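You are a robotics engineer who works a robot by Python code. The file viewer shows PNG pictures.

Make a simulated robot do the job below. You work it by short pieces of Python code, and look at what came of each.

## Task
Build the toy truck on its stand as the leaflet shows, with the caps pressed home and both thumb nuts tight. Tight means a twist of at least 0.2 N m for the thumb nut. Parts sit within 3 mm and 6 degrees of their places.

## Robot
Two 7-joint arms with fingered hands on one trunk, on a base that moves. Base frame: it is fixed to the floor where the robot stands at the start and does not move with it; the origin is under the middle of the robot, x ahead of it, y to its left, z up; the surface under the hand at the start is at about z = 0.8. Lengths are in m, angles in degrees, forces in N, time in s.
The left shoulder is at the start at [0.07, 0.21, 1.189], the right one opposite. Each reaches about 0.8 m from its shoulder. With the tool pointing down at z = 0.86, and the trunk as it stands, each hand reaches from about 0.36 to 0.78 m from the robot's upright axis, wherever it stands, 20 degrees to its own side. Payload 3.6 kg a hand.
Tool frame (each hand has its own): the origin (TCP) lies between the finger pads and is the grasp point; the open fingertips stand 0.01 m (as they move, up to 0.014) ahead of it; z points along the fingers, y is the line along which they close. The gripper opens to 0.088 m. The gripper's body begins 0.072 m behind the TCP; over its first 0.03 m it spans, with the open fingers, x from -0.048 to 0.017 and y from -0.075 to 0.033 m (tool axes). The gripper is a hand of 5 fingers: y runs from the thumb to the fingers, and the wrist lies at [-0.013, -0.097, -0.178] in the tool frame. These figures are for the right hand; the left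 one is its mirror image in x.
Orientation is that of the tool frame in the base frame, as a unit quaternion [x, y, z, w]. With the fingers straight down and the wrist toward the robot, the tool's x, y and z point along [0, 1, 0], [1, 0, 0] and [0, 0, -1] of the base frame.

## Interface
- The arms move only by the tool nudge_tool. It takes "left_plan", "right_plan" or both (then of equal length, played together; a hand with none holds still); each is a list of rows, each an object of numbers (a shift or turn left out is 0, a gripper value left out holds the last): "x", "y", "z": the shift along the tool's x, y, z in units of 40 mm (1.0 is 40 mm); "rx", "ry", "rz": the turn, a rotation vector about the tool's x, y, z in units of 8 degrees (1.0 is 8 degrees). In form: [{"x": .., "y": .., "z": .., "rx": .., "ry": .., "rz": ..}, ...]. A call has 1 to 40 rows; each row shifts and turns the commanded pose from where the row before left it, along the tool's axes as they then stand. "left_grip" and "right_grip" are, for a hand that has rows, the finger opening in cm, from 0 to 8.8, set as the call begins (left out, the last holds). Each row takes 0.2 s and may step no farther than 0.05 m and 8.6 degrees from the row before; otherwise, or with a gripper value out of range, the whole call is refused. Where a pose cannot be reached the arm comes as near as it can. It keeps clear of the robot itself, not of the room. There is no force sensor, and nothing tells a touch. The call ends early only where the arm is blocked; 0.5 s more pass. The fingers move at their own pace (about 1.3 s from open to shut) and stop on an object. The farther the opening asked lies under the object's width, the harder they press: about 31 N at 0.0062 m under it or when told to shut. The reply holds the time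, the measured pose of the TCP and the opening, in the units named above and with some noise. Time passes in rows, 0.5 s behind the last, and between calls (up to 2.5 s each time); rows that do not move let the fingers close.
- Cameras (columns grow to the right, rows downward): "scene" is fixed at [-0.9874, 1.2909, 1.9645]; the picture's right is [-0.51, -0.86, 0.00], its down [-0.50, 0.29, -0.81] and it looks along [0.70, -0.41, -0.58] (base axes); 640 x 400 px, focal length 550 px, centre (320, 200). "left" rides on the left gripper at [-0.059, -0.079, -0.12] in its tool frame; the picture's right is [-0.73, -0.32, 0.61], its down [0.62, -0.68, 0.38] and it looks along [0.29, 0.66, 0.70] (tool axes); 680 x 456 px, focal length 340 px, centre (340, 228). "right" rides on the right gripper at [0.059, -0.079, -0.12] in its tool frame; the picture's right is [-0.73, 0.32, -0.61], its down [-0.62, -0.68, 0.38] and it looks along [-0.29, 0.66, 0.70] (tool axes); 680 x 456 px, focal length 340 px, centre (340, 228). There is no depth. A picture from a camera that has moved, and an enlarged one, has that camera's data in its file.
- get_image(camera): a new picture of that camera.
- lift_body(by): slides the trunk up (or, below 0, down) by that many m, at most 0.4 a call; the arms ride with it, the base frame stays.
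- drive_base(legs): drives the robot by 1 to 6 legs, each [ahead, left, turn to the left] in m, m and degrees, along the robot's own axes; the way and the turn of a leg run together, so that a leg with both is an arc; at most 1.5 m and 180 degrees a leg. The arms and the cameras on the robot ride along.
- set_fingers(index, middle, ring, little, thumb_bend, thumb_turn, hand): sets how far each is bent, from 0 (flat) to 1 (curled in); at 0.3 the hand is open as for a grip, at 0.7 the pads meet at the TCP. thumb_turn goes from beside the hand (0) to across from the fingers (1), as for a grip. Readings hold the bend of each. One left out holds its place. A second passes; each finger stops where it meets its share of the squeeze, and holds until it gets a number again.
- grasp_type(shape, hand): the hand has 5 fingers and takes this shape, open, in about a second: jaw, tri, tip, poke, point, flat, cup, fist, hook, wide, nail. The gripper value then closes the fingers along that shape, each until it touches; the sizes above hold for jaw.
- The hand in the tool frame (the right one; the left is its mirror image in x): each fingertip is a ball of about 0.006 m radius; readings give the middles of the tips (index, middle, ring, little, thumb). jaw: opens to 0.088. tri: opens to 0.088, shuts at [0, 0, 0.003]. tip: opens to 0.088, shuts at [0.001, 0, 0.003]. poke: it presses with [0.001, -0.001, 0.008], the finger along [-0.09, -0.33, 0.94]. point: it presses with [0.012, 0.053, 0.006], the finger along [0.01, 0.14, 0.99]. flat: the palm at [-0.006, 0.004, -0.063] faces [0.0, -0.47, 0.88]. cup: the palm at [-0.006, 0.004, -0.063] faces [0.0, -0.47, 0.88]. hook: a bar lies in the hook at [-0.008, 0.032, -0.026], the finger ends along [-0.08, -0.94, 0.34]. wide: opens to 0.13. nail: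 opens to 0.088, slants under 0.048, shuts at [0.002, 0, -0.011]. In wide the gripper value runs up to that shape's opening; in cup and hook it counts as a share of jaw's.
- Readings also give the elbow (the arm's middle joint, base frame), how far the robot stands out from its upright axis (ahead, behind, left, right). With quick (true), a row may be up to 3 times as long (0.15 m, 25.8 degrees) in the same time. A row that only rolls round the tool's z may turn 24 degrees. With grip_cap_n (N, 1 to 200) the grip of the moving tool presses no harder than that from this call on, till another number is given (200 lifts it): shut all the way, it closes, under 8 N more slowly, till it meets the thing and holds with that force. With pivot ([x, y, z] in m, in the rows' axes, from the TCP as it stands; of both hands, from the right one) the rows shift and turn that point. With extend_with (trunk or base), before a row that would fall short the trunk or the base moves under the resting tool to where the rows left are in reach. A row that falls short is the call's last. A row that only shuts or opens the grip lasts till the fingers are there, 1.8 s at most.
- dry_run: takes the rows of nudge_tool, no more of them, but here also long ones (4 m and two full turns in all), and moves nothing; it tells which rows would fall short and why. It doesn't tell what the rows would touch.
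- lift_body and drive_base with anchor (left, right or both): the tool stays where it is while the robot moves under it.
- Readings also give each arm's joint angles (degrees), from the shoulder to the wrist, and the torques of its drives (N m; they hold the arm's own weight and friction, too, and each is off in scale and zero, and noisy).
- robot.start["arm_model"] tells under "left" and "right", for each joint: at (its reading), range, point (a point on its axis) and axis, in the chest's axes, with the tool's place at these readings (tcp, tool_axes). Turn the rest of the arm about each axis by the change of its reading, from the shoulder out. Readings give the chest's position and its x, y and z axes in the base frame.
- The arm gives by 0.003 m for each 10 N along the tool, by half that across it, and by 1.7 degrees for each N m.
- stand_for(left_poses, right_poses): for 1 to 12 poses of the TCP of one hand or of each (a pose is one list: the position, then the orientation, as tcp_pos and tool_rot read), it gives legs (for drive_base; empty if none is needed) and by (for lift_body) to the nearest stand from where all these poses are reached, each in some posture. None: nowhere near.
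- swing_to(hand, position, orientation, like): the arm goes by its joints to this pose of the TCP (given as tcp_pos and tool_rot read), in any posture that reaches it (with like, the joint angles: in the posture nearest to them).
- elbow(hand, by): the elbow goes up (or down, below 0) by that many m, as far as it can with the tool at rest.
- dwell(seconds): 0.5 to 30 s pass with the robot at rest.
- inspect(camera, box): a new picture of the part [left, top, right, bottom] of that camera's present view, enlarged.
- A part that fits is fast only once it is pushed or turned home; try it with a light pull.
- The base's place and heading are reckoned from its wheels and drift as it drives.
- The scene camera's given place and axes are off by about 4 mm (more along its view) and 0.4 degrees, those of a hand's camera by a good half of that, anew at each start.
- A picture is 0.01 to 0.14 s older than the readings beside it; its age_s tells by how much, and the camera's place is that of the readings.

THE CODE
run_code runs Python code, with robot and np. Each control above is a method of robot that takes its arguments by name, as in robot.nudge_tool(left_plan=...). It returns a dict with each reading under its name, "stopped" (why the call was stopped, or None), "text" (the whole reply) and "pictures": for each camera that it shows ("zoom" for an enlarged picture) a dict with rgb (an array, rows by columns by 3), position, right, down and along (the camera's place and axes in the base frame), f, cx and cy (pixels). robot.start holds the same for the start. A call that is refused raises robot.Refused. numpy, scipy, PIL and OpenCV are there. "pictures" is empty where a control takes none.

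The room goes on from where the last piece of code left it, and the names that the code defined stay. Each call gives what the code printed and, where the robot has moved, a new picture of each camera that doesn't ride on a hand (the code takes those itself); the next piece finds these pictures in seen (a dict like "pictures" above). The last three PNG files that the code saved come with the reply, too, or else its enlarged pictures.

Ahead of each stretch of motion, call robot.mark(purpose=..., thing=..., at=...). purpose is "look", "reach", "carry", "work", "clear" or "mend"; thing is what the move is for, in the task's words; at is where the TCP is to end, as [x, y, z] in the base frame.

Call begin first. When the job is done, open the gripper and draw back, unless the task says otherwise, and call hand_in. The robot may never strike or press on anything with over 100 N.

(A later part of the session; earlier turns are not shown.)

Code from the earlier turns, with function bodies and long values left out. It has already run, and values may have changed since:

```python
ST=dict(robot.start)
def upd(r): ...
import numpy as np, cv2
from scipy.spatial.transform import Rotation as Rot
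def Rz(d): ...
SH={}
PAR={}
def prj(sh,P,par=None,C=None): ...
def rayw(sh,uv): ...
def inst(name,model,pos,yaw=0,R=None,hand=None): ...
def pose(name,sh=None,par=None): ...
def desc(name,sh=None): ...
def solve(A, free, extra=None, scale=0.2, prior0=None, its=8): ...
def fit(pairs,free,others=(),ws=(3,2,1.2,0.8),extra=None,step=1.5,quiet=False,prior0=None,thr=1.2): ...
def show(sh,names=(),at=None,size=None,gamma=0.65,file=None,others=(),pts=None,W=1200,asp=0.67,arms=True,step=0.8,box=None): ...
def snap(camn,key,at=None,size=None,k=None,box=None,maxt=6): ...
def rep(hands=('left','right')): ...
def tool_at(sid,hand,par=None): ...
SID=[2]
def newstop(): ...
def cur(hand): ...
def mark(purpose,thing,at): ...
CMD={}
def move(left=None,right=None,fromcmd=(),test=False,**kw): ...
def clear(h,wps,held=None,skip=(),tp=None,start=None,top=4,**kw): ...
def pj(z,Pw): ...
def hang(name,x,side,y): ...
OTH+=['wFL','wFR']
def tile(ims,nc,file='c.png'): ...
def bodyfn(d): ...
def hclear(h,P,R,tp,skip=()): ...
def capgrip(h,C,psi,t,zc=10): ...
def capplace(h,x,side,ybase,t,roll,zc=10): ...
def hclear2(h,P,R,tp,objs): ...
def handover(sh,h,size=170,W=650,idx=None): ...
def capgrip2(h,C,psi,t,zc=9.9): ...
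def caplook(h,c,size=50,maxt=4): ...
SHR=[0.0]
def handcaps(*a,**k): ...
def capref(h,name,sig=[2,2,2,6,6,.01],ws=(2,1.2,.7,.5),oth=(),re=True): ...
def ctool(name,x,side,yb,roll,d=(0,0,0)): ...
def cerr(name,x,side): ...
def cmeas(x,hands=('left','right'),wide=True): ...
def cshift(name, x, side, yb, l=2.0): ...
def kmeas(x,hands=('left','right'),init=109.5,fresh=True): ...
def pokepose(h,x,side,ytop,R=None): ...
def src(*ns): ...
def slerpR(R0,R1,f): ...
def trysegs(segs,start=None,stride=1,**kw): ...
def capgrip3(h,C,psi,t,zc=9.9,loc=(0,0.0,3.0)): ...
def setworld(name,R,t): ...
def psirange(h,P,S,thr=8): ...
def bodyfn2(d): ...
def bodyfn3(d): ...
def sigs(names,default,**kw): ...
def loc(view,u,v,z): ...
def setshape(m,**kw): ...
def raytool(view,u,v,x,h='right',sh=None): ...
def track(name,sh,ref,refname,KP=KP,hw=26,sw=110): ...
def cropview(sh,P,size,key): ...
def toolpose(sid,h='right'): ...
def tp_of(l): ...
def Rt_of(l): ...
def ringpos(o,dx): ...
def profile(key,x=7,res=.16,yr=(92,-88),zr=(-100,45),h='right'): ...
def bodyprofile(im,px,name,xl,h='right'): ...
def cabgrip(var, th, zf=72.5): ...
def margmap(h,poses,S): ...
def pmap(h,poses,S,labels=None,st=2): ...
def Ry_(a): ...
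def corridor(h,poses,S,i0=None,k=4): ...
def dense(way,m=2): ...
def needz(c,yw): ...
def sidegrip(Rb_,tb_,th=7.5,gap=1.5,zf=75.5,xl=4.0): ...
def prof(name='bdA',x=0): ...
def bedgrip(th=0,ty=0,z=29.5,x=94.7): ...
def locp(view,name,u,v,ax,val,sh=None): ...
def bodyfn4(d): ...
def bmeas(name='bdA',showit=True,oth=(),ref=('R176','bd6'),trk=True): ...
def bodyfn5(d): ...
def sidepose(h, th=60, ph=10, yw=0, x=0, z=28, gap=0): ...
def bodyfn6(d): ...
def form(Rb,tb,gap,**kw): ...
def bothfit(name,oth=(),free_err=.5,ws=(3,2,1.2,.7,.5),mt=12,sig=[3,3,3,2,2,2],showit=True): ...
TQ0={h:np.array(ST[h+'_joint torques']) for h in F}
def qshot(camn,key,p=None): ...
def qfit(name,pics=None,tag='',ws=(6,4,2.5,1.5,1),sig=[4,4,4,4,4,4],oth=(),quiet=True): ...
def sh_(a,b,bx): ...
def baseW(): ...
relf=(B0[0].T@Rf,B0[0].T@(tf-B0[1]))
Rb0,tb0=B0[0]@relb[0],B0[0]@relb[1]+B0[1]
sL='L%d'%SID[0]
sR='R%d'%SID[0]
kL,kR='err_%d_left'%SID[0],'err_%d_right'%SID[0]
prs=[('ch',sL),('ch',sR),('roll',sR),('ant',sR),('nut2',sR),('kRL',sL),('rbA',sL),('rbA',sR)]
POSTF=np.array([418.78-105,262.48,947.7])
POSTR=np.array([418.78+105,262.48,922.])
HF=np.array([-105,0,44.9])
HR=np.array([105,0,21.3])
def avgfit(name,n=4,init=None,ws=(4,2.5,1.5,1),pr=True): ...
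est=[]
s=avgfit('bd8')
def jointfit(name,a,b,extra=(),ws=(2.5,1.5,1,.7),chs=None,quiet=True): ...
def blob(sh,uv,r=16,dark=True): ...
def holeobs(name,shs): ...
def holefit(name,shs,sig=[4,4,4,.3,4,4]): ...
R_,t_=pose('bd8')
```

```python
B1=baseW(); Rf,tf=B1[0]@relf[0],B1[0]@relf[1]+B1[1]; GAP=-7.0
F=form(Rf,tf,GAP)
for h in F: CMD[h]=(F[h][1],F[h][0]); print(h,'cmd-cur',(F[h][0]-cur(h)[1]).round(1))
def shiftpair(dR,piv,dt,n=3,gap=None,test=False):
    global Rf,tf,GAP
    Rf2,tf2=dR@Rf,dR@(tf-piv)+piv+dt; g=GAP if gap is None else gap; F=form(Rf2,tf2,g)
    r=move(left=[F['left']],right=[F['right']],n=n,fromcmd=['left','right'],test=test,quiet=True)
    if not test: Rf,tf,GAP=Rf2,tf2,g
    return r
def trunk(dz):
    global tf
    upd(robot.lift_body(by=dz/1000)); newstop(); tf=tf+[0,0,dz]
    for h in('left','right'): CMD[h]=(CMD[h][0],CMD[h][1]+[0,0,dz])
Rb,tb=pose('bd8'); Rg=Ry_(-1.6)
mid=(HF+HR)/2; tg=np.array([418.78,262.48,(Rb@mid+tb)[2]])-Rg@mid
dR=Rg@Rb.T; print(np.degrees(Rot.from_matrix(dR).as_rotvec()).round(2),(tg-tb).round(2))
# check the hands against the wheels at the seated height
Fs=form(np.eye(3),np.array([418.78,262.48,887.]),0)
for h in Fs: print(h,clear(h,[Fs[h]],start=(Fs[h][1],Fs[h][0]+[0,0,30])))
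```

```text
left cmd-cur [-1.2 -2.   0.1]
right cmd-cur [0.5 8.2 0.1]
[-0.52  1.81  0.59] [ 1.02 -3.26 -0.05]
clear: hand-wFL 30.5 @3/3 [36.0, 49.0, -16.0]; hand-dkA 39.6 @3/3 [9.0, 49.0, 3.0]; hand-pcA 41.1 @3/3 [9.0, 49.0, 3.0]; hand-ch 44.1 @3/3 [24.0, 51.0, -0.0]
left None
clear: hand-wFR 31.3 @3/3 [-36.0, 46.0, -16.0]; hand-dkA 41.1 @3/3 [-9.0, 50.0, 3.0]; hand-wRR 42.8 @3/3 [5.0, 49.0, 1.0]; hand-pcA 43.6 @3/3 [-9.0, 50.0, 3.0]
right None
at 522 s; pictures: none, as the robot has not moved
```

```python
tf=tf+[0.3,-3.1,0]; F=form(Rf,tf,GAP)
for h in F: CMD[h]=(F[h][1],F[h][0])
mark('carry','red body',F['left'][0]+[1,-3,-80])
shiftpair(dR,tb,tg-tb)
trunk(-52)
inst('bd8','body',tg+[0,0,-52],R=Rg)
rep()
for h in F: print(h,(np.array(ST[h+'_joint torques'])-TQ0[h]).round(2),ST[h+'_bend'])
def register():
    kL,kR='err_%d_left'%SID[0],'err_%d_right'%SID[0]
    cl,cr='L%d'%SID[0],'R%d'%SID[0]
    a=qshot('left','qL%d'%SID[0]); b=qshot('right','qR%d'%SID[0])
    return a,b
s=register()
tile([show(s[0],['bd8','ch','rbA'],W=850,file=False,step=3,others=OTH),show(s[1],['bd8','ch','roll','rbA'],W=850,file=False,step=3,others=OTH)],2)
```

```text
left [422.  309.3 990.2] psi 82.6 z [ 0.1507 -0.89   -0.4304] w 79.8 q [27.1, 45.8, -57.2, 123.9, 51.9, -68.4, 155.1]
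right [423.  213.9 990.6] psi -80.2 z [ 0.0734  0.8939 -0.4421] w 85.3 q [21.9, 42.5, -50.0, 123.8, 51.6, -74.0, 151.2]
t 524.8 chest z 1.3417
left [ 0.85 -6.62 -1.07  3.26  1.89  2.18 -0.14] [0.34, 0.3, 0.3, 0.3, 0.35, 0.97]
right [ 3.42 -6.82  0.45  2.37  1.03  2.31 -0.01] [0.32, 0.3, 0.3, 0.31, 0.29, 0.97]
at 526 s; pictures: scene, c.png
```

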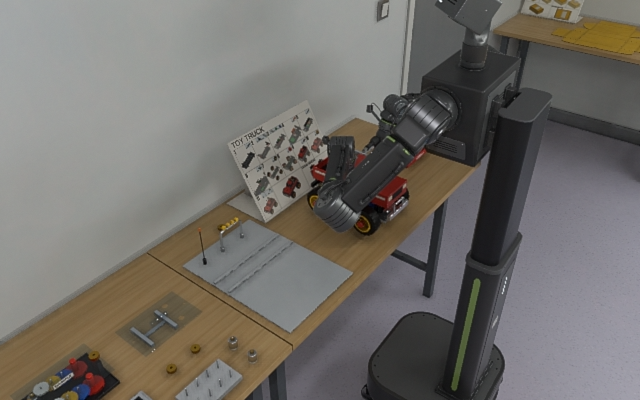

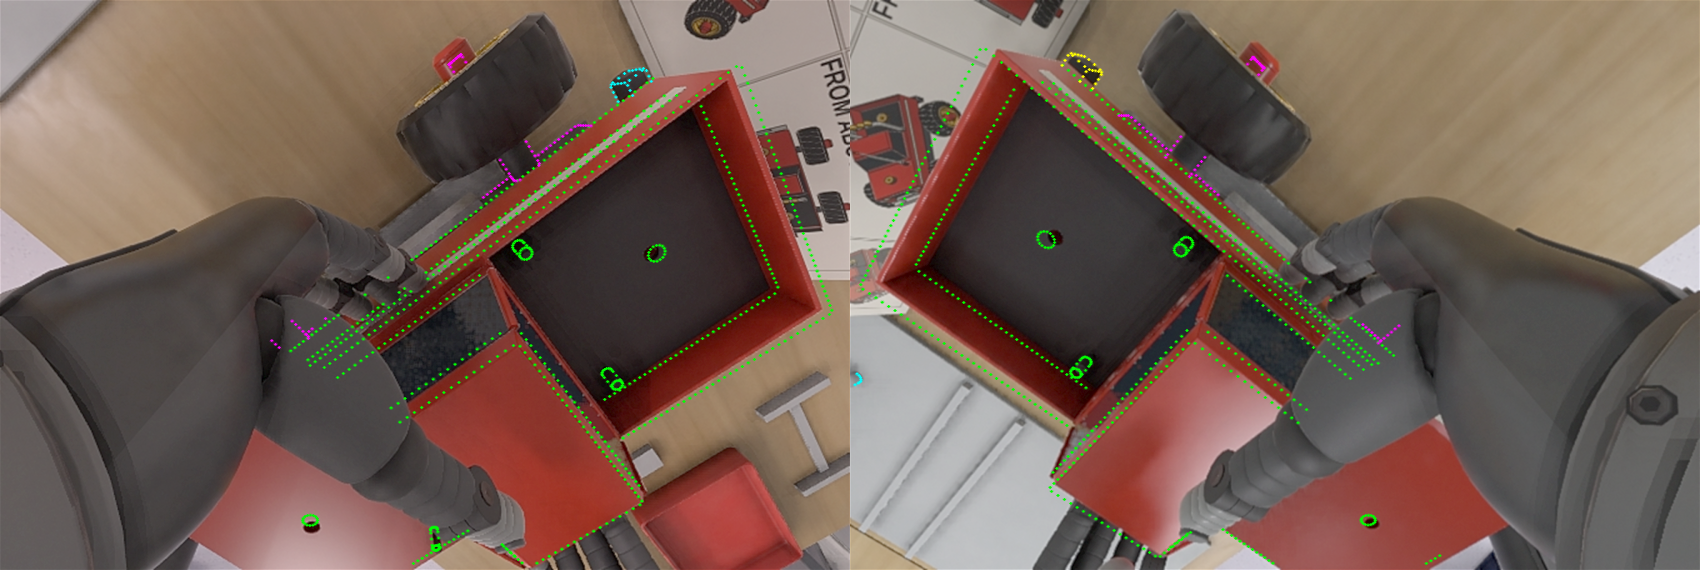

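```python
def regcams(name):
    kL,kR='err_%d_left'%SID[0],'err_%d_right'%SID[0]; cl,cr='L%d'%SID[0],'R%d'%SID[0]
    snap('left',cl,box=[310,0,540,150],maxt=2); snap('right',cr,box=[150,0,380,150],maxt=2)
    fit([('ch',cl),('ch',cr),('kRL',cl),('kRR',cr),('rbA',cl),('rbA',cr),('wRL',cl),('wRR',cr)],{kL:[.08,.08,.08,1,1,1],kR:[.08,.08,.08,1,1,1]},ws=(2.5,1.5,1,.7),others=['ch',name]+OTH,quiet=True); print(PAR[kL].round(2),PAR[kR].round(2)); return cl,cr
def holeshots(name,tag=''):
    R_,t_=pose(name); o={}
    for nm,l in (('F',HF),('R',HR)):
        for h in('left','right'):
            key='h%s%s%d%s'%(nm,h[0],SID[0],tag); snap(h,key,at=R_@l+t_,size=14,k=6,maxt=1); o[nm,h]=key
    return o
def holes3d(name,o):
    R_,t_=pose(name); P={}
    for nm,l,post in (('F',HF,POSTF),('R',HR,POSTR)):
        A=np.zeros((3,3)); b=np.zeros(3); rays=[]
        for h in('left','right'):
            sh=o[nm,h]; c,a=blob(sh,prj(sh,(R_@l+t_)[None])[0],r=30); t0,d=rayw(sh,c); M=np.eye(3)-np.outer(d,d); A+=M; b+=M@t0; rays.append((t0,d))
        X=np.linalg.solve(A,b); P[nm]=X; print(nm,'hole - post top',(X-post).round(2),'miss %.2f'%(2*np.linalg.norm(np.cross(X-rays[0][0],rays[0][1]))))
    print('hole distance %.2f (model %.2f)'%(np.linalg.norm(P['F']-P['R']),np.linalg.norm(HF-HR))); return P
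# refine the rear wheels' and caps' poses from the well-registered stop 195 first
for k in (kL,kR): PAR[k][:]=0
fit([('ch',sL),('ch',sR),('roll',sR),('ant',sR),('nut2',sR),('rbA',sL),('rbA',sR)],{kL:[.1,.1,.1,.7,.7,.7],kR:[.1,.1,.1,.7,.7,.7]},ws=(2,1.5,1),others=['ch','bd8','bo']+OTH,quiet=True)
print(PAR[kL].round(2),PAR[kR].round(2))
fit([('wRL',sL),('wRR',sR),('kRL',sL),('kRR',sR)],{'pose_wRL':[.5,.7,.5,1,.01,1],'pose_wRR':[.5,.7,.5,1,.01,1],'pose_kRL':[.4,.7,.4,1,.01,1],'pose_kRR':[.4,.7,.4,1,.01,1]},ws=(2,1.5,1),others=['ch']+OTH)
for n_ in ('wRL','wRR','kRL','kRR'): print(desc(n_))
print(holefit('bd8',s).round(2)); print(desc('bd8'))
cl,cr=regcams('bd8'); o=holeshots('bd8'); P=holes3d('bd8',o)
tile([show(o[k],['ch'],W=420,asp=.8,file=False,step=.7,at=P[k[0]],size=16,gamma=.4) for k in o]+[show(cl,['ch','kRL','rbA','wRL'],W=420,asp=.8,file=False,step=2,others=['bd8']+OTH),show(cr,['ch','kRR','rbA','wRR'],W=420,asp=.8,file=False,step=2,others=['bd8']+OTH)],4)
```

```text
[-0.02 -0.05 -0.06  0.61 -0.43  0.07] [-0.04  0.02  0.11 -0.3   0.29 -0.23]
  wRL/L195 n=395/536 med=0.15 in0.3=67%
  wRR/R195 n=309/540 med=0.29 in0.3=50%
  kRL/L195 n=76/90 med=0.18 in0.3=61%
  kRR/R195 n=39/91 med=0.10 in0.3=76%
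wRL: [510.8  356.33 862.25]  rx 0.32 ry 53.15 yaw -179.50
wRR: [510.73 169.49 861.61]  rx -0.14 ry -1.82 yaw -1.04
kRL: [510.87 372.33 861.55]  rx -88.22 ry -0.03 yaw 0.69
kRR: [510.82 151.8  861.92]  rx 89.11 ry -0.01 yaw 0.10
[[ 0.01 -0.07  0.04]
 [-0.05 -0.25  0.16]
 [ 0.03  0.05  0.01]
 [-0.06  0.29  0.17]]
bd8: [418.06 260.99 916.7 ]  rx 0.01 ry 0.25 yaw 0.20
[-0.03 -0.01 -0.06  0.84 -0.05 -0.58] [-0.03 -0.02 -0.03  0.65  0.22  1.45]
F hole - post top [ 0.23 -1.74 14.73] miss 1.15
R hole - post top [-0.08 -0.49 15.54] miss 0.14
hole distance 211.17 (model 211.32)
at 532 s; pictures: c.png
```

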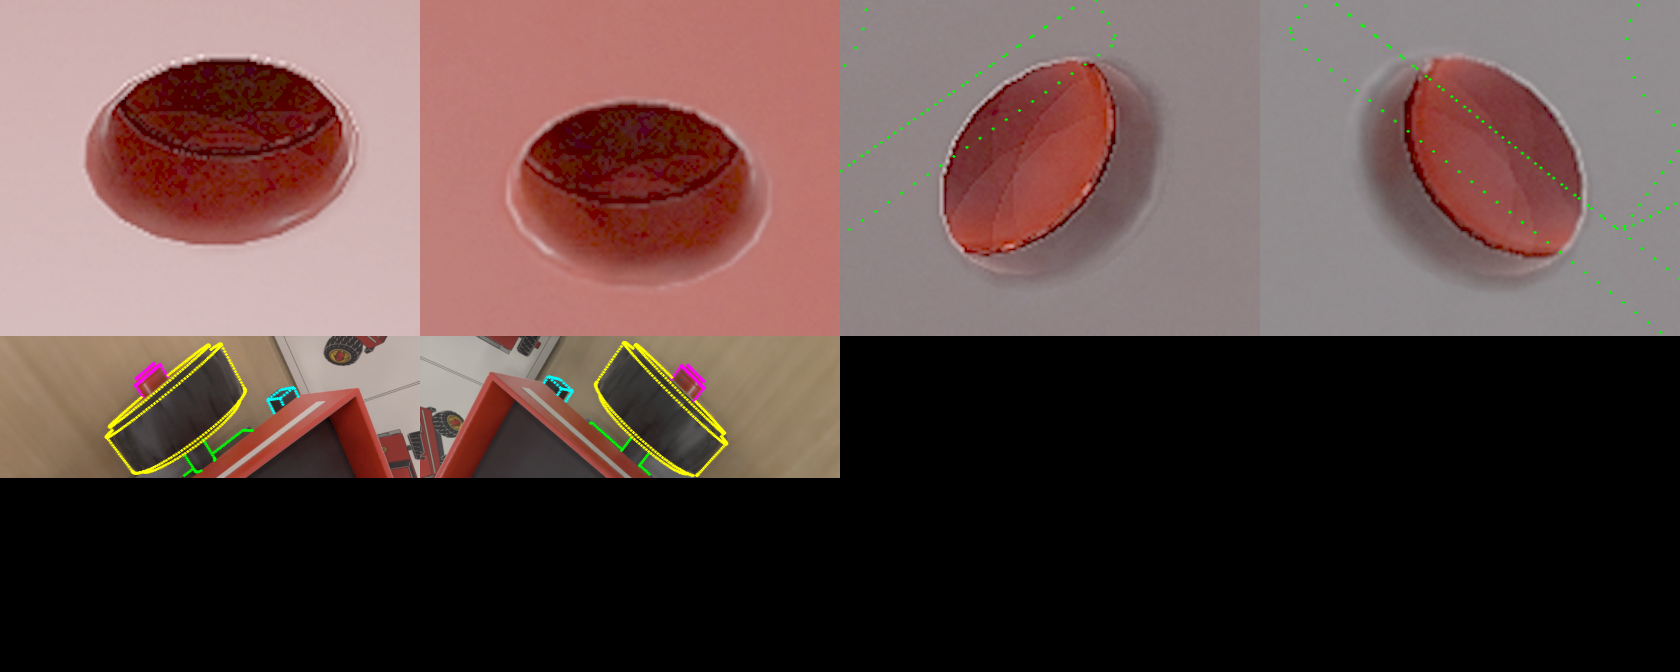

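```python
ks=[k for k in SH if not k.endswith('_') and SH[k].get('f',0)>1300 and k[0] in 'LR']
cand=[]
for k in ks:
    try:
        uv=prj(k,np.array([POSTF-[0,0,15],POSTR-[0,0,15]])); H_,W_=SH[k]['img'].shape[:2]
        t0,d=rayw(k,uv[0]); 
        for j,pp in enumerate((POSTF,POSTR)):
            if 60<uv[j,0]<W_-60 and 100<uv[j,1]<H_-100:
                dd=pp-t0; cand.append((j,k,round(np.linalg.norm(dd)/SH[k]['f'],3),round(np.degrees(np.arccos(-dd[2]/np.linalg.norm(dd))))))
    except Exception as e: pass
print(sorted([c for c in cand if c[0]==0],key=lambda c:c[2])[:14]); print(sorted([c for c in cand if c[0]==1],key=lambda c:c[2])[:14])
snap('scene','S197',at=[300,262,920],size=170,k=6,maxt=1)
im=show('S197',['bd8','ch','fbA','wFL'],W=1000,file=False,step=3,at=[300,262,920],size=170,others=OTH); im2=show('S197',[],W=1000,file=False,at=[300,262,920],size=170)
tile([im2,im],2)
```

```text
[(0, 'L17', np.float64(0.079), 62), (0, 'L28', np.float64(0.106), 62), (0, 'L88z', np.float64(0.107), 34), (0, 'L125x', np.float64(0.109), 73), (0, 'R125x', np.float64(0.11), 72), (0, 'R124x', np.float64(0.117), 73), (0, 'L124x', np.float64(0.117), 74), (0, 'L26', np.float64(0.119), 72), (0, 'L27', np.float64(0.12), 74), (0, 'Lh', np.float64(0.14), 69), (0, 'R185', np.float64(0.184), 40), (0, 'R84', np.float64(0.296), 81), (0, 'R105w', np.float64(0.309), 71), (0, 'R86', np.float64(0.31), 70)]
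[(1, 'L77', np.float64(0.098), 53), (1, 'L117w', np.float64(0.116), 67), (1, 'L73', np.float64(0.118), 56), (1, 'R117w', np.float64(0.119), 67), (1, 'L72', np.float64(0.12), 55), (1, 'L39', np.float64(0.122), 42), (1, 'L41', np.float64(0.122), 46), (1, 'L118w', np.float64(0.123), 65), (1, 'L116w', np.float64(0.124), 69), (1, 'R116w', np.float64(0.125), 68), (1, 'R34', np.float64(0.159), 61), (1, 'R35', np.float64(0.159), 61), (1, 'R36', np.float64(0.159), 61), (1, 'R39', np.float64(0.159), 61)]
at 535 s; pictures: c.png
```

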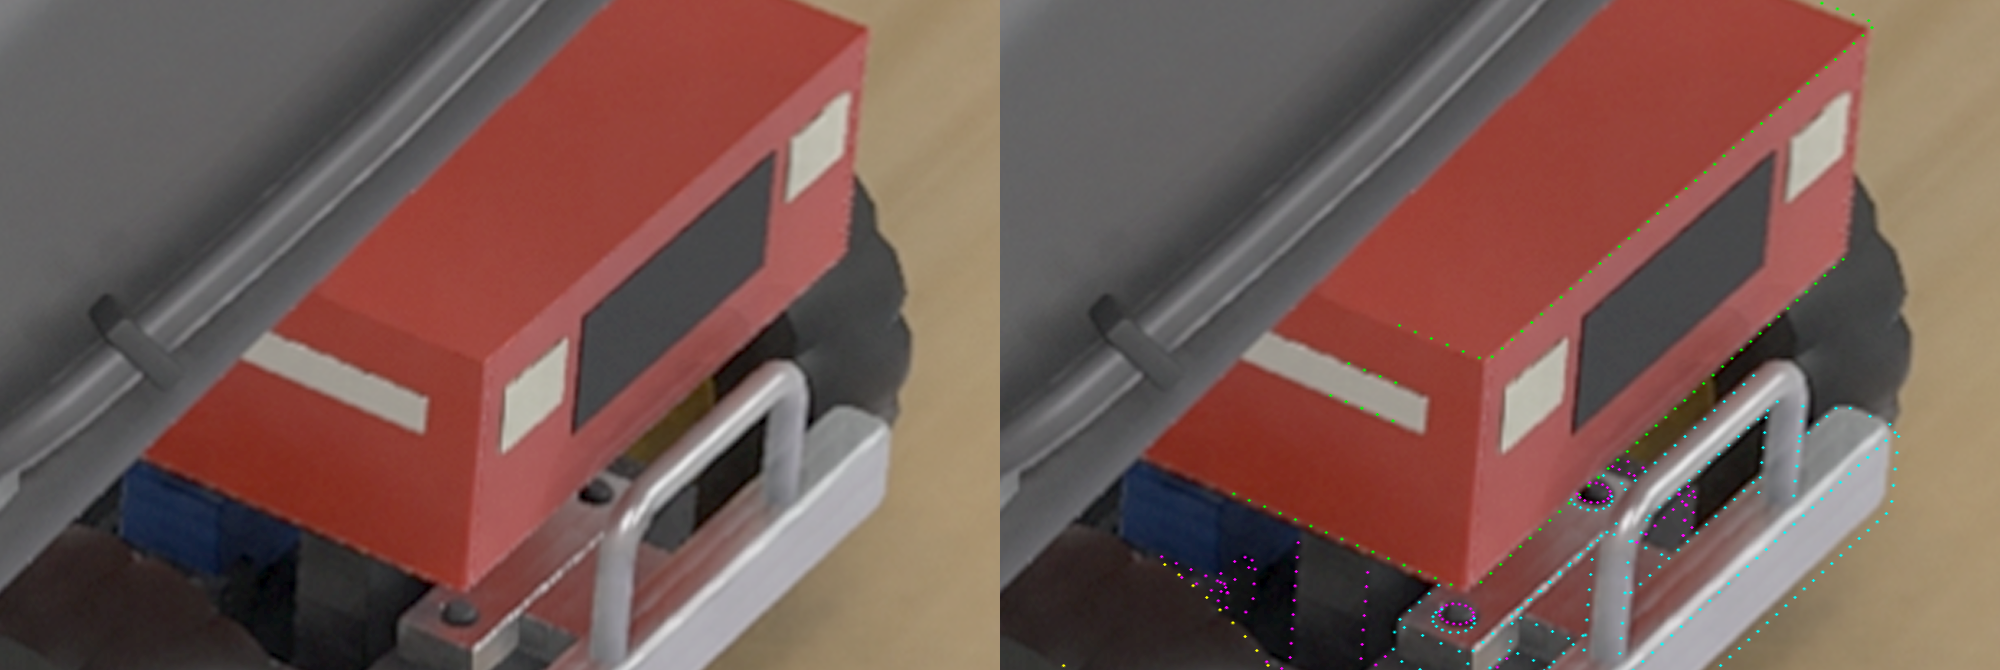

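```python
print(PAR['shot_S197'] if 'shot_S197' in PAR else [k for k in PAR if 'scene' in k or 'S197' in k])
ims=[show('L17',['ch'],W=420,asp=1.3,file=False,step=2,at=POSTF-[0,0,20],size=45),show('L125x',[],W=420,asp=1.3,file=False,at=POSTF-[0,0,20],size=45),show('L77',['ch'],W=420,asp=1.3,file=False,step=2,at=POSTR-[0,0,15],size=45),show('L117w',[],W=420,asp=1.3,file=False,at=POSTR-[0,0,15],size=45)]
tile(ims,4)
```

```text
['cal_scene']
at 535 s; pictures: c.png
```

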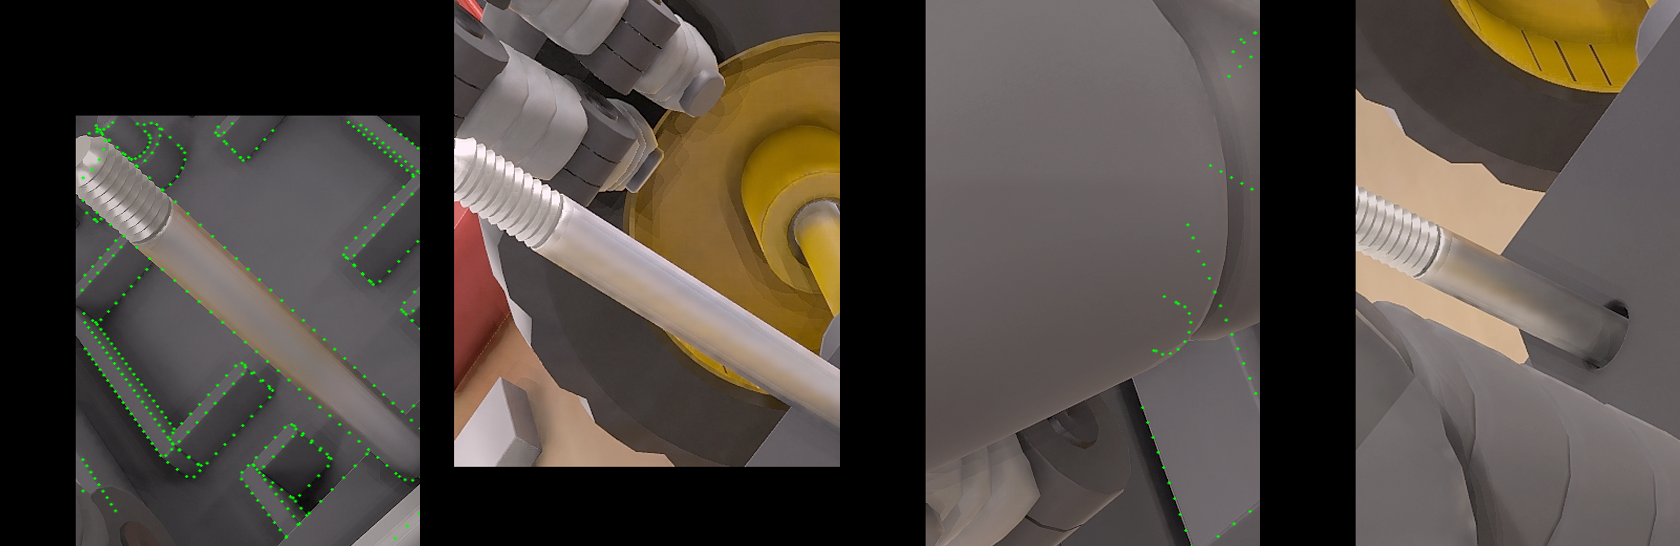

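```python
def scenenose(name,key):
    Rf_,tf_=pose('fbA'); inst('fbq','fb',tf_,R=Rf_); Rc,tc=pose('ch'); inst('chq','chassis',tc,R=Rc)
    fit([('fbq',key)],{'pose_fbq':[.01,3,3,.01,.01,.01]},ws=(3,2,1.2,.8),others=['fbq',name]+[o_ for o_ in OTH if o_!='fbA'],quiet=False); d1=pose('fbq')[1]-tf_
    R_,t_=pose(name); inst('bq','body',t_,R=R_)
    fit([('bq',key)],{'pose_bq':[.01,3,3,.01,.01,.01]},ws=(3,2,1.2,.8),others=['bq'],quiet=False); d2=pose('bq')[1]-t_
    print('bumper shift',d1.round(2),'body shift',d2.round(2),'-> front hole - post',(R_@HF+t_+d2-d1-POSTF).round(2))
scenenose('bd8','S197')
for i in range(3):
    o=holeshots('bd8','abc'[i]); P=holes3d('bd8',o)
tile([show('S197',['bq','fbq'],W=1000,file=False,step=2,at=[280,262,915],size=150,others=OTH)],1)
```

```text
fbq/S197 n=516/544 med=0.34 in0.3=44%
  bq/S197 n=236/240 med=0.16 in0.3=66%
bumper shift [ 0.   -1.29  0.58] body shift [0.   2.4  0.39] -> front hole - post [-0.52  1.83 14.17]
F hole - post top [ 0.12 -1.39 14.32] miss 1.14
R hole - post top [ 0.09 -0.52 16.08] miss 0.19
hole distance 211.33 (model 211.32)
F hole - post top [ 0.25 -1.38 14.22] miss 1.37
R hole - post top [ 0.04 -0.52 16.23] miss 0.17
hole distance 211.12 (model 211.32)
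F hole - post top [ 0.23 -1.42 14.33] miss 1.16
R hole - post top [ 0.07 -0.56 16.17] miss 0.17
hole distance 211.19 (model 211.32)
at 542 s; pictures: c.png
```

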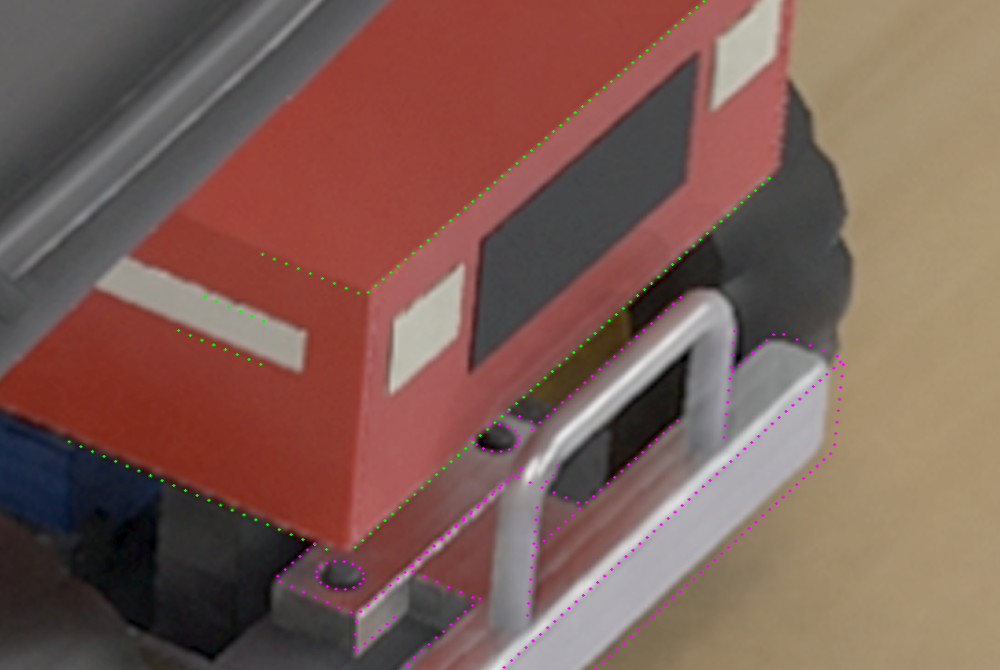

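```python
Rb,tb=pose('bd8')
shiftpair(Rz(-0.2),tb,np.array([-0.1,0.9,-5.]),n=2)
inst('bd8','body',tb+[0.5,.9,-5],R=Rb)
for h in F: print(h,(np.array(ST[h+'_joint torques'])-TQ0[h]).round(2),ST[h+'_bend'])
def check(name):
    cl,cr=regcams(name); o=holeshots(name); P=holes3d(name,o)
    d=P['R']-P['F']; d0=HR-HF; yaw=np.degrees(np.arctan2(d[1],d[0])); pit=-np.degrees(np.arctan2(d[2],np.hypot(d[0],d[1]))-np.arctan2(d0[2],d0[0]))
    R_=Rz(yaw)@Ry_(pit); inst(name,'body',(P['F']+P['R'])/2-R_@(HF+HR)/2,R=R_); print(desc(name))
    tile([show(o[k],[],W=420,asp=.9,file=False,at=P[k[0]],size=18,gamma=.45) for k in o],4); return o,P
o,P=check('bd8')
```

```text
left [ 0.19 -6.84 -0.85  3.14  1.84  2.14 -0.15] [0.34, 0.3, 0.3, 0.3, 0.35, 0.97]
right [ 2.65 -7.8   0.12  2.63  1.12  2.31 -0.01] [0.31, 0.3, 0.3, 0.31, 0.29, 0.97]
[-0.04 -0.01 -0.06  0.01 -0.15  0.08] [-0.05  0.02 -0.09 -0.34  0.33 -1.19]
F hole - post top [ 1.15 -0.28  7.77] miss 0.03
R hole - post top [-0.11 -0.5  11.19] miss 0.20
hole distance 209.92 (model 211.32)
bd8: [419.49 262.09 911.23]  rx 0.00 ry -0.32 yaw -0.06
at 550 s; pictures: scene, c.png
```

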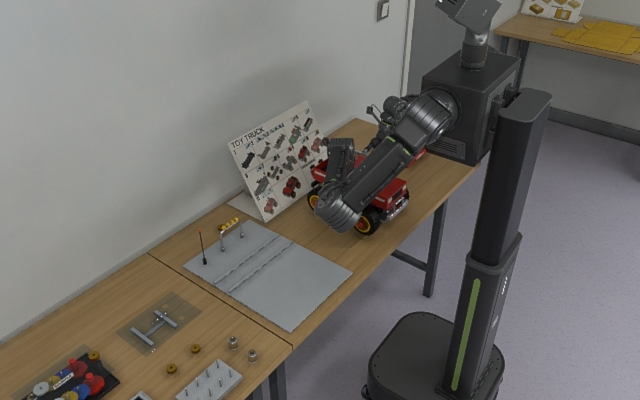

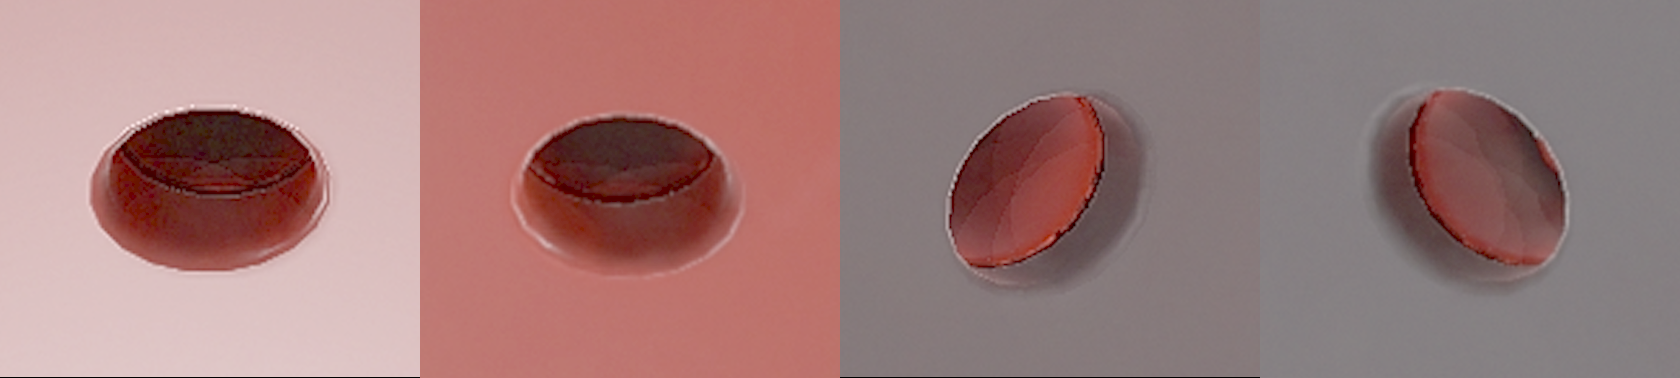

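```python
Rb,tb=pose('bd8'); trunk(-15)
inst('bd8','body',tb+[0,0,-15],R=Rb)
for h in F: print(h,(np.array(ST[h+'_joint torques'])-TQ0[h]).round(2),ST[h+'_bend'])
rep()
cl,cr=regcams('bd8'); o=holeshots('bd8'); Rb,tb=pose('bd8'); PP={'F':Rb@HF+tb,'R':Rb@HR+tb}
s=register(); fit([('bd8',s[0]),('bd8',s[1])],{'pose_bd8':[2,2,2,2,2,2]},ws=(2.5,1.5,1,.7),others=['bd8']); print(desc('bd8'))
tile([show(o[k],[],W=420,asp=.9,file=False,at=PP[k[0]],size=24,gamma=.55) for k in o]+[show(s[0],['bd8'],W=420,asp=.9,file=False,step=3),show(s[1],['bd8'],W=420,asp=.9,file=False,step=3)],4)
```

```text
left [ 0.37 -6.97 -0.99  3.48  1.71  2.14 -0.12] [0.34, 0.3, 0.3, 0.3, 0.35, 0.97]
right [ 3.29 -7.2  -0.01  2.99  1.19  2.32  0.01] [0.31, 0.3, 0.3, 0.31, 0.29, 0.97]
left [422.6 311.4 970.1] psi 82.7 z [ 0.15   -0.8899 -0.4307] w 79.9 q [26.7, 45.8, -57.4, 123.1, 51.7, -67.5, 154.4]
right [424.2 215.  970.8] psi -79.8 z [ 0.074   0.8937 -0.4424] w 85.3 q [21.5, 42.3, -50.5, 123.0, 50.9, -73.1, 150.8]
t 553.3 chest z 1.3252
[-0.02  0.    0.01 -0.02 -1.21 -0.45] [-0.07  0.01 -0.   -0.46  0.56 -0.5 ]
  bd8/qL199 n=997/1242 med=0.25 in0.3=56%
  bd8/qR199 n=595/1205 med=0.33 in0.3=45%
bd8: [419.03 262.49 897.04]  rx 0.57 ry 0.09 yaw -0.05
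at 559 s; pictures: scene, c.png
```

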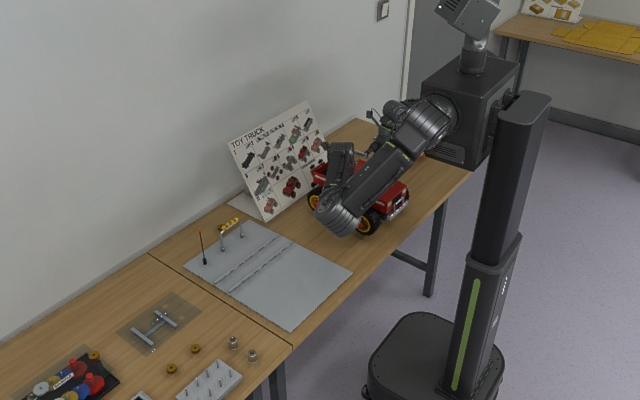

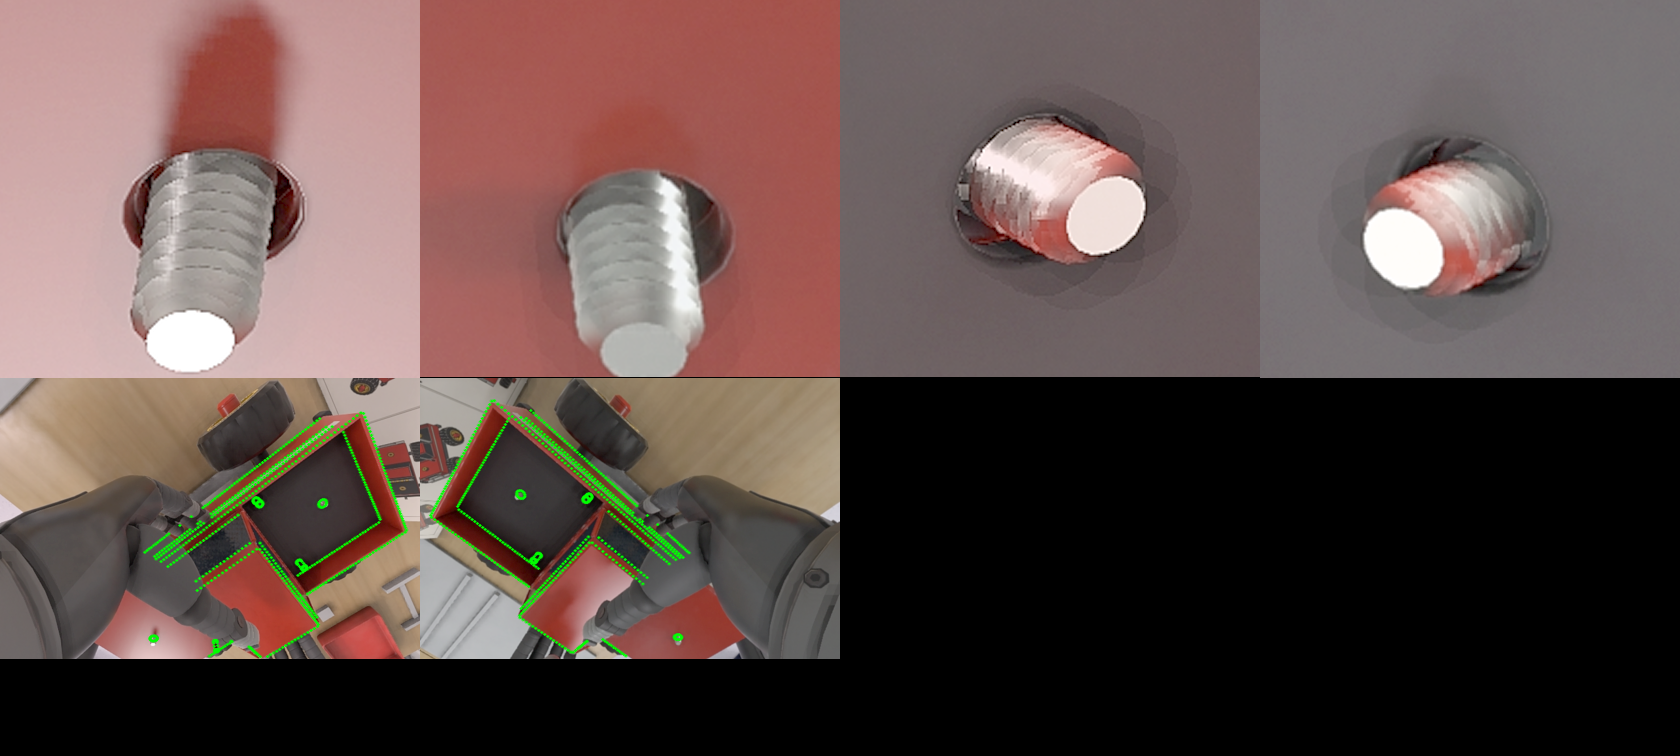

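```python
Rb,tb=pose('bd8'); TQ1={h:np.array(ST[h+'_joint torques']) for h in F}; trunk(-8)
inst('bd8','body',tb+[0,0,-7],R=Rb)
for h in F: print(h,(np.array(ST[h+'_joint torques'])-TQ1[h]).round(2),ST[h+'_bend'])
rep()
cl,cr=regcams('bd8')
s=register(); fit([('bd8',s[0]),('bd8',s[1])],{'pose_bd8':[2,2,2,2,2,2]},ws=(2.5,1.5,1,.7),others=['bd8']); print(desc('bd8'))
o=holeshots('bd8'); Rb,tb=pose('bd8'); PP={'F':Rb@HF+tb+[0,0,5],'R':Rb@HR+tb+[0,0,5]}
tile([show(o[k],['bd8'],W=420,asp=1,file=False,at=PP[k[0]],size=26,gamma=.55) for k in o],4)
```

```text
left [-1.36 -0.29 -0.82 -0.92  0.17  0.03 -0.05] [0.36, 0.32, 0.3, 0.3, 0.35, 0.97]
right [-1.03 -1.15 -1.22 -0.91  0.21 -0.06  0.  ] [0.32, 0.33, 0.3, 0.31, 0.29, 0.97]
left [422.9 310.9 963.6] psi 82.7 z [ 0.1517 -0.8887 -0.4327] w 78.6 q [26.8, 45.8, -57.5, 122.9, 51.7, -67.5, 154.4]
right [424.  213.4 964.3] psi -80.0 z [ 0.0748  0.8918 -0.4462] w 84.1 q [21.4, 42.3, -50.4, 122.8, 50.9, -73.3, 150.6]
t 562.3 chest z 1.319
[-0.01  0.    0.01  0.06 -0.27 -0.58] [ 0.02  0.01 -0.    0.02  0.4  -0.36]
  bd8/qL200 n=1061/1250 med=0.19 in0.3=69%
  bd8/qR200 n=1006/1205 med=0.25 in0.3=56%
bd8: [418.63 261.58 891.42]  rx 0.89 ry 0.60 yaw -0.03
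at 570 s; pictures: scene, c.png
```

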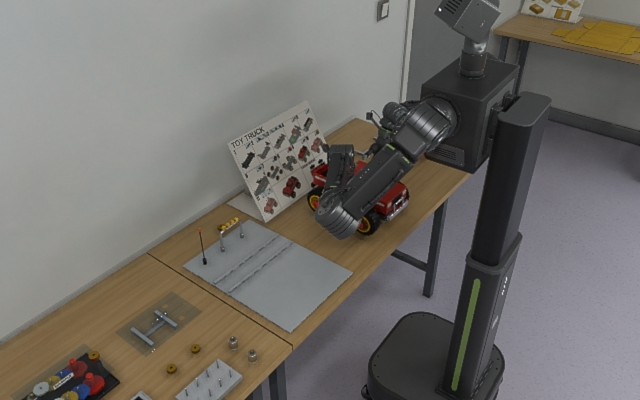

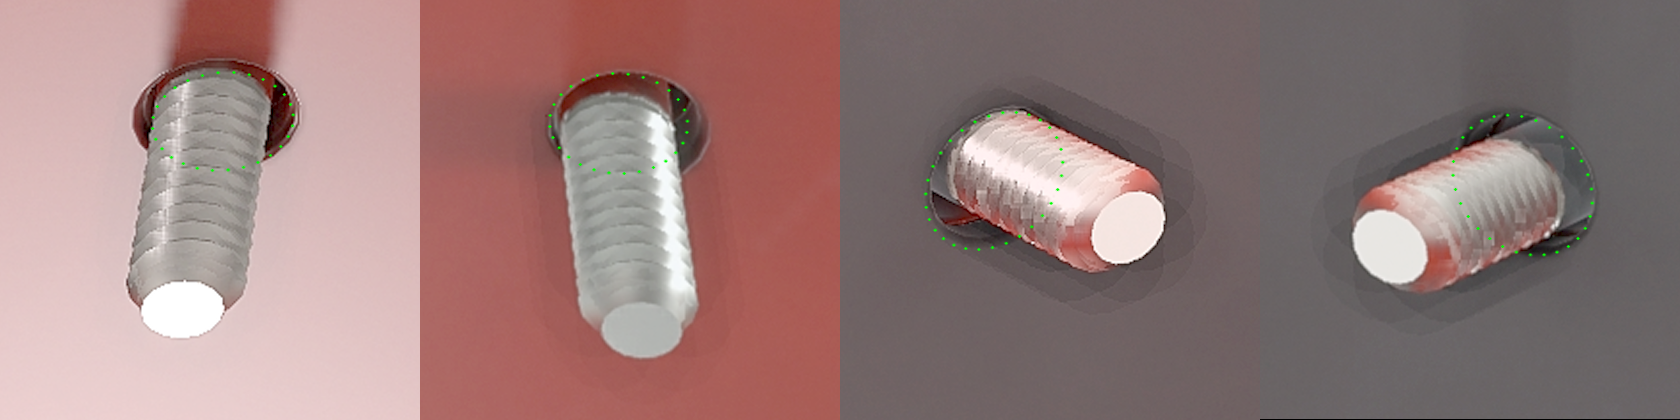

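```python
F=form(Rf,tf+[0,0,2],22)
mark('clear','red body',F['left'][0])
F1=form(Rf,tf+[0,0,1.5],3)
move(left=[F1['left'],F['left']],right=[F1['right'],F['right']],fromcmd=['left','right'],n=4)
inst('bdA','body',[418.7,262.3,891.4],R=np.eye(3))
kL,kR='err_%d_left'%SID[0],'err_%d_right'%SID[0]; sL,sR='L%d'%SID[0],'R%d'%SID[0]
snap('left',sL,box=[130,0,680,456],maxt=12); snap('right',sR,box=[0,0,550,456],maxt=12)
fit([('ch',sL),('ch',sR),('kRL',sL),('kRR',sR),('rbA',sL),('rbA',sR),('wRL',sL),('wRR',sR)],{kL:[.08,.08,.08,1,1,1],kR:[.08,.08,.08,1,1,1]},ws=(2.5,1.5,1,.7),others=['ch','bdA']+OTH,quiet=True)
fit([('bdA',sL),('bdA',sR)],{'pose_bdA':[2,2,2,2,2,2]},ws=(2.5,1.5,1,.7,.5),others=['bdA']); print(desc('bdA'),PAR[kL].round(2),PAR[kR].round(2))
tile([show(sL,['bdA'],W=850,file=False,step=4),show(sR,['bdA'],W=850,file=False,step=4)],2)
```

```text
left rows 4 at [419.6 333.5 963.7] off [-1.3 -2.8 -0.9] deg [ 0.5  -0.16  0.25] w 80.0 q [24.9, 50.6, -55.5, 123.6, 55.8, -63.6, 150.8]
right rows 4 at [425.4 190.9 967. ] off [-0.9 -1.5  1.2] deg [-0.22  0.21 -0.32] w 85.1 q [19.2, 47.1, -47.6, 123.7, 55.0, -69.4, 147.3]
stop 201 t 571.6 chest z 1.319
  bdA/L201 n=1056/1255 med=0.16 in0.3=74%
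  bdA/R201 n=615/1245 med=0.21 in0.3=68%
bdA: [418.49 263.57 892.94]  rx 0.49 ry 0.54 yaw -0.25 [ 0.01 -0.07 -0.08  0.21  0.25  1.14] [-0.07  0.02 -0.01 -0.61  0.57  0.43]
at 572 s; pictures: scene, c.png
```

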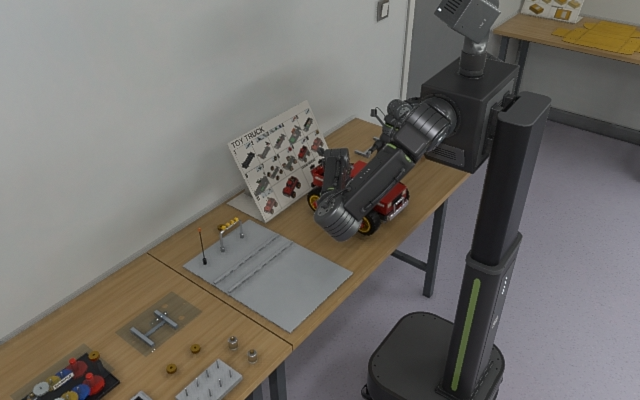

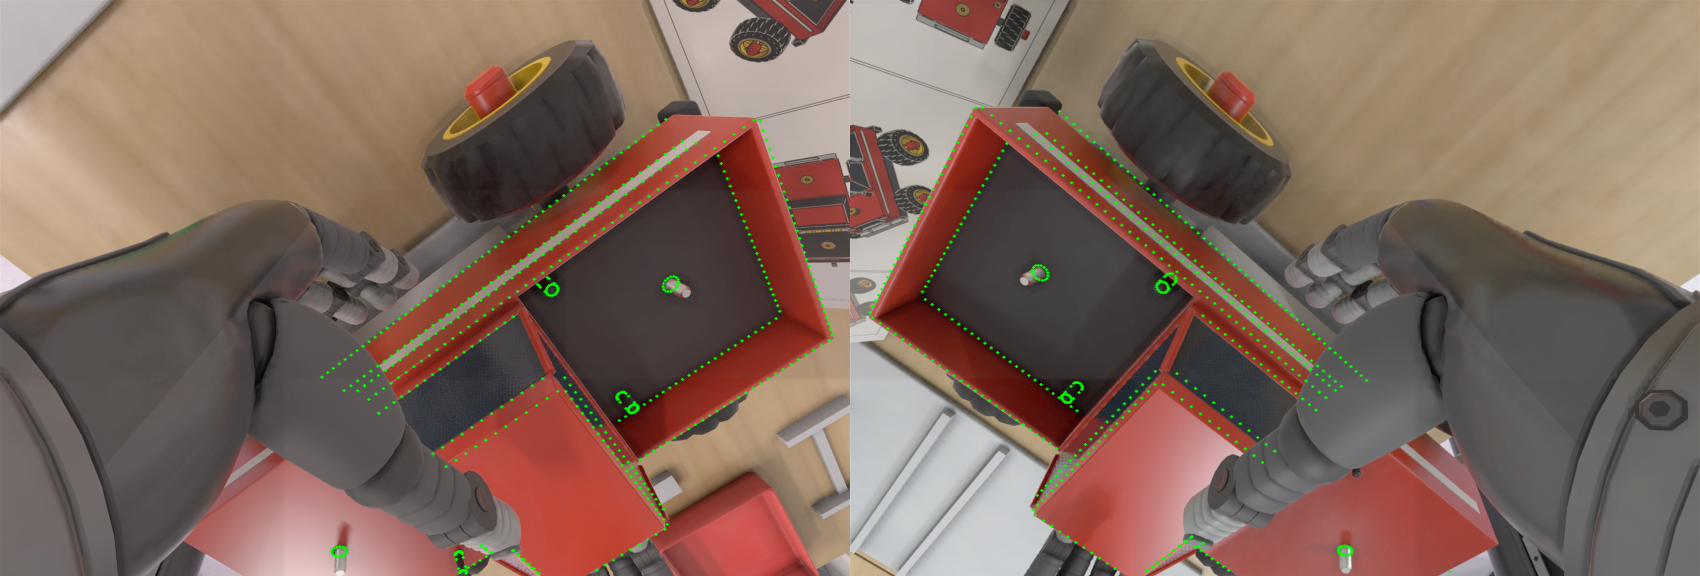

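```python
def bestviews(P,n=8,marg=40):
    c=[]
    for k in SH:
        try:
            if SH[k]['f']<600: continue
            uv=prj(k,np.array([P]))[0]; H_,W_=SH[k]['img'].shape[:2]; t0,d=rayw(k,uv); dd=P-t0
            if marg<uv[0]<W_-marg and marg<uv[1]<H_-marg and d@dd>0: c.append((round(float(np.linalg.norm(dd)/SH[k]['f']),3),k,round(np.degrees(np.arccos(-dd[2]/np.linalg.norm(dd))))))
        except Exception as e: pass
    return sorted(c)[:n]
n1=pose('nut1')[1]; n2=pose('nut2')[1]; print(n1,n2)
b1=bestviews(n1+[0,0,6]); b2=bestviews(n2+[0,0,6]); print(b1); print(b2)
tile([show(k,[],W=400,asp=.9,file=False,at=n1+[0,0,6],size=40) for _,k,_ in b1[:4]]+[show(k,[],W=400,asp=.9,file=False,at=n2+[0,0,6],size=40) for _,k,_ in b2[:4]],4)
```

```text
[768.9374  20.7095 803.1616] [729.  627.2 803.1]
[(0.216, 'L67', 55), (0.308, 'R83', 68), (0.327, 'L82', 68), (0.357, 'R1c', 53), (0.392, 'L83', 68), (0.417, 'L81', 61), (0.461, 'R0a', 44), (0.469, 'L0d', 42)]
[(0.321, 'R1b', 48), (0.403, 'L1b', 44), (0.405, 'L140', 56), (0.489, 'R110', 48), (0.526, 'R72', 78), (0.526, 'R73', 78), (0.527, 'R67', 78), (0.527, 'R74', 78)]
at 572 s; pictures: c.png
```

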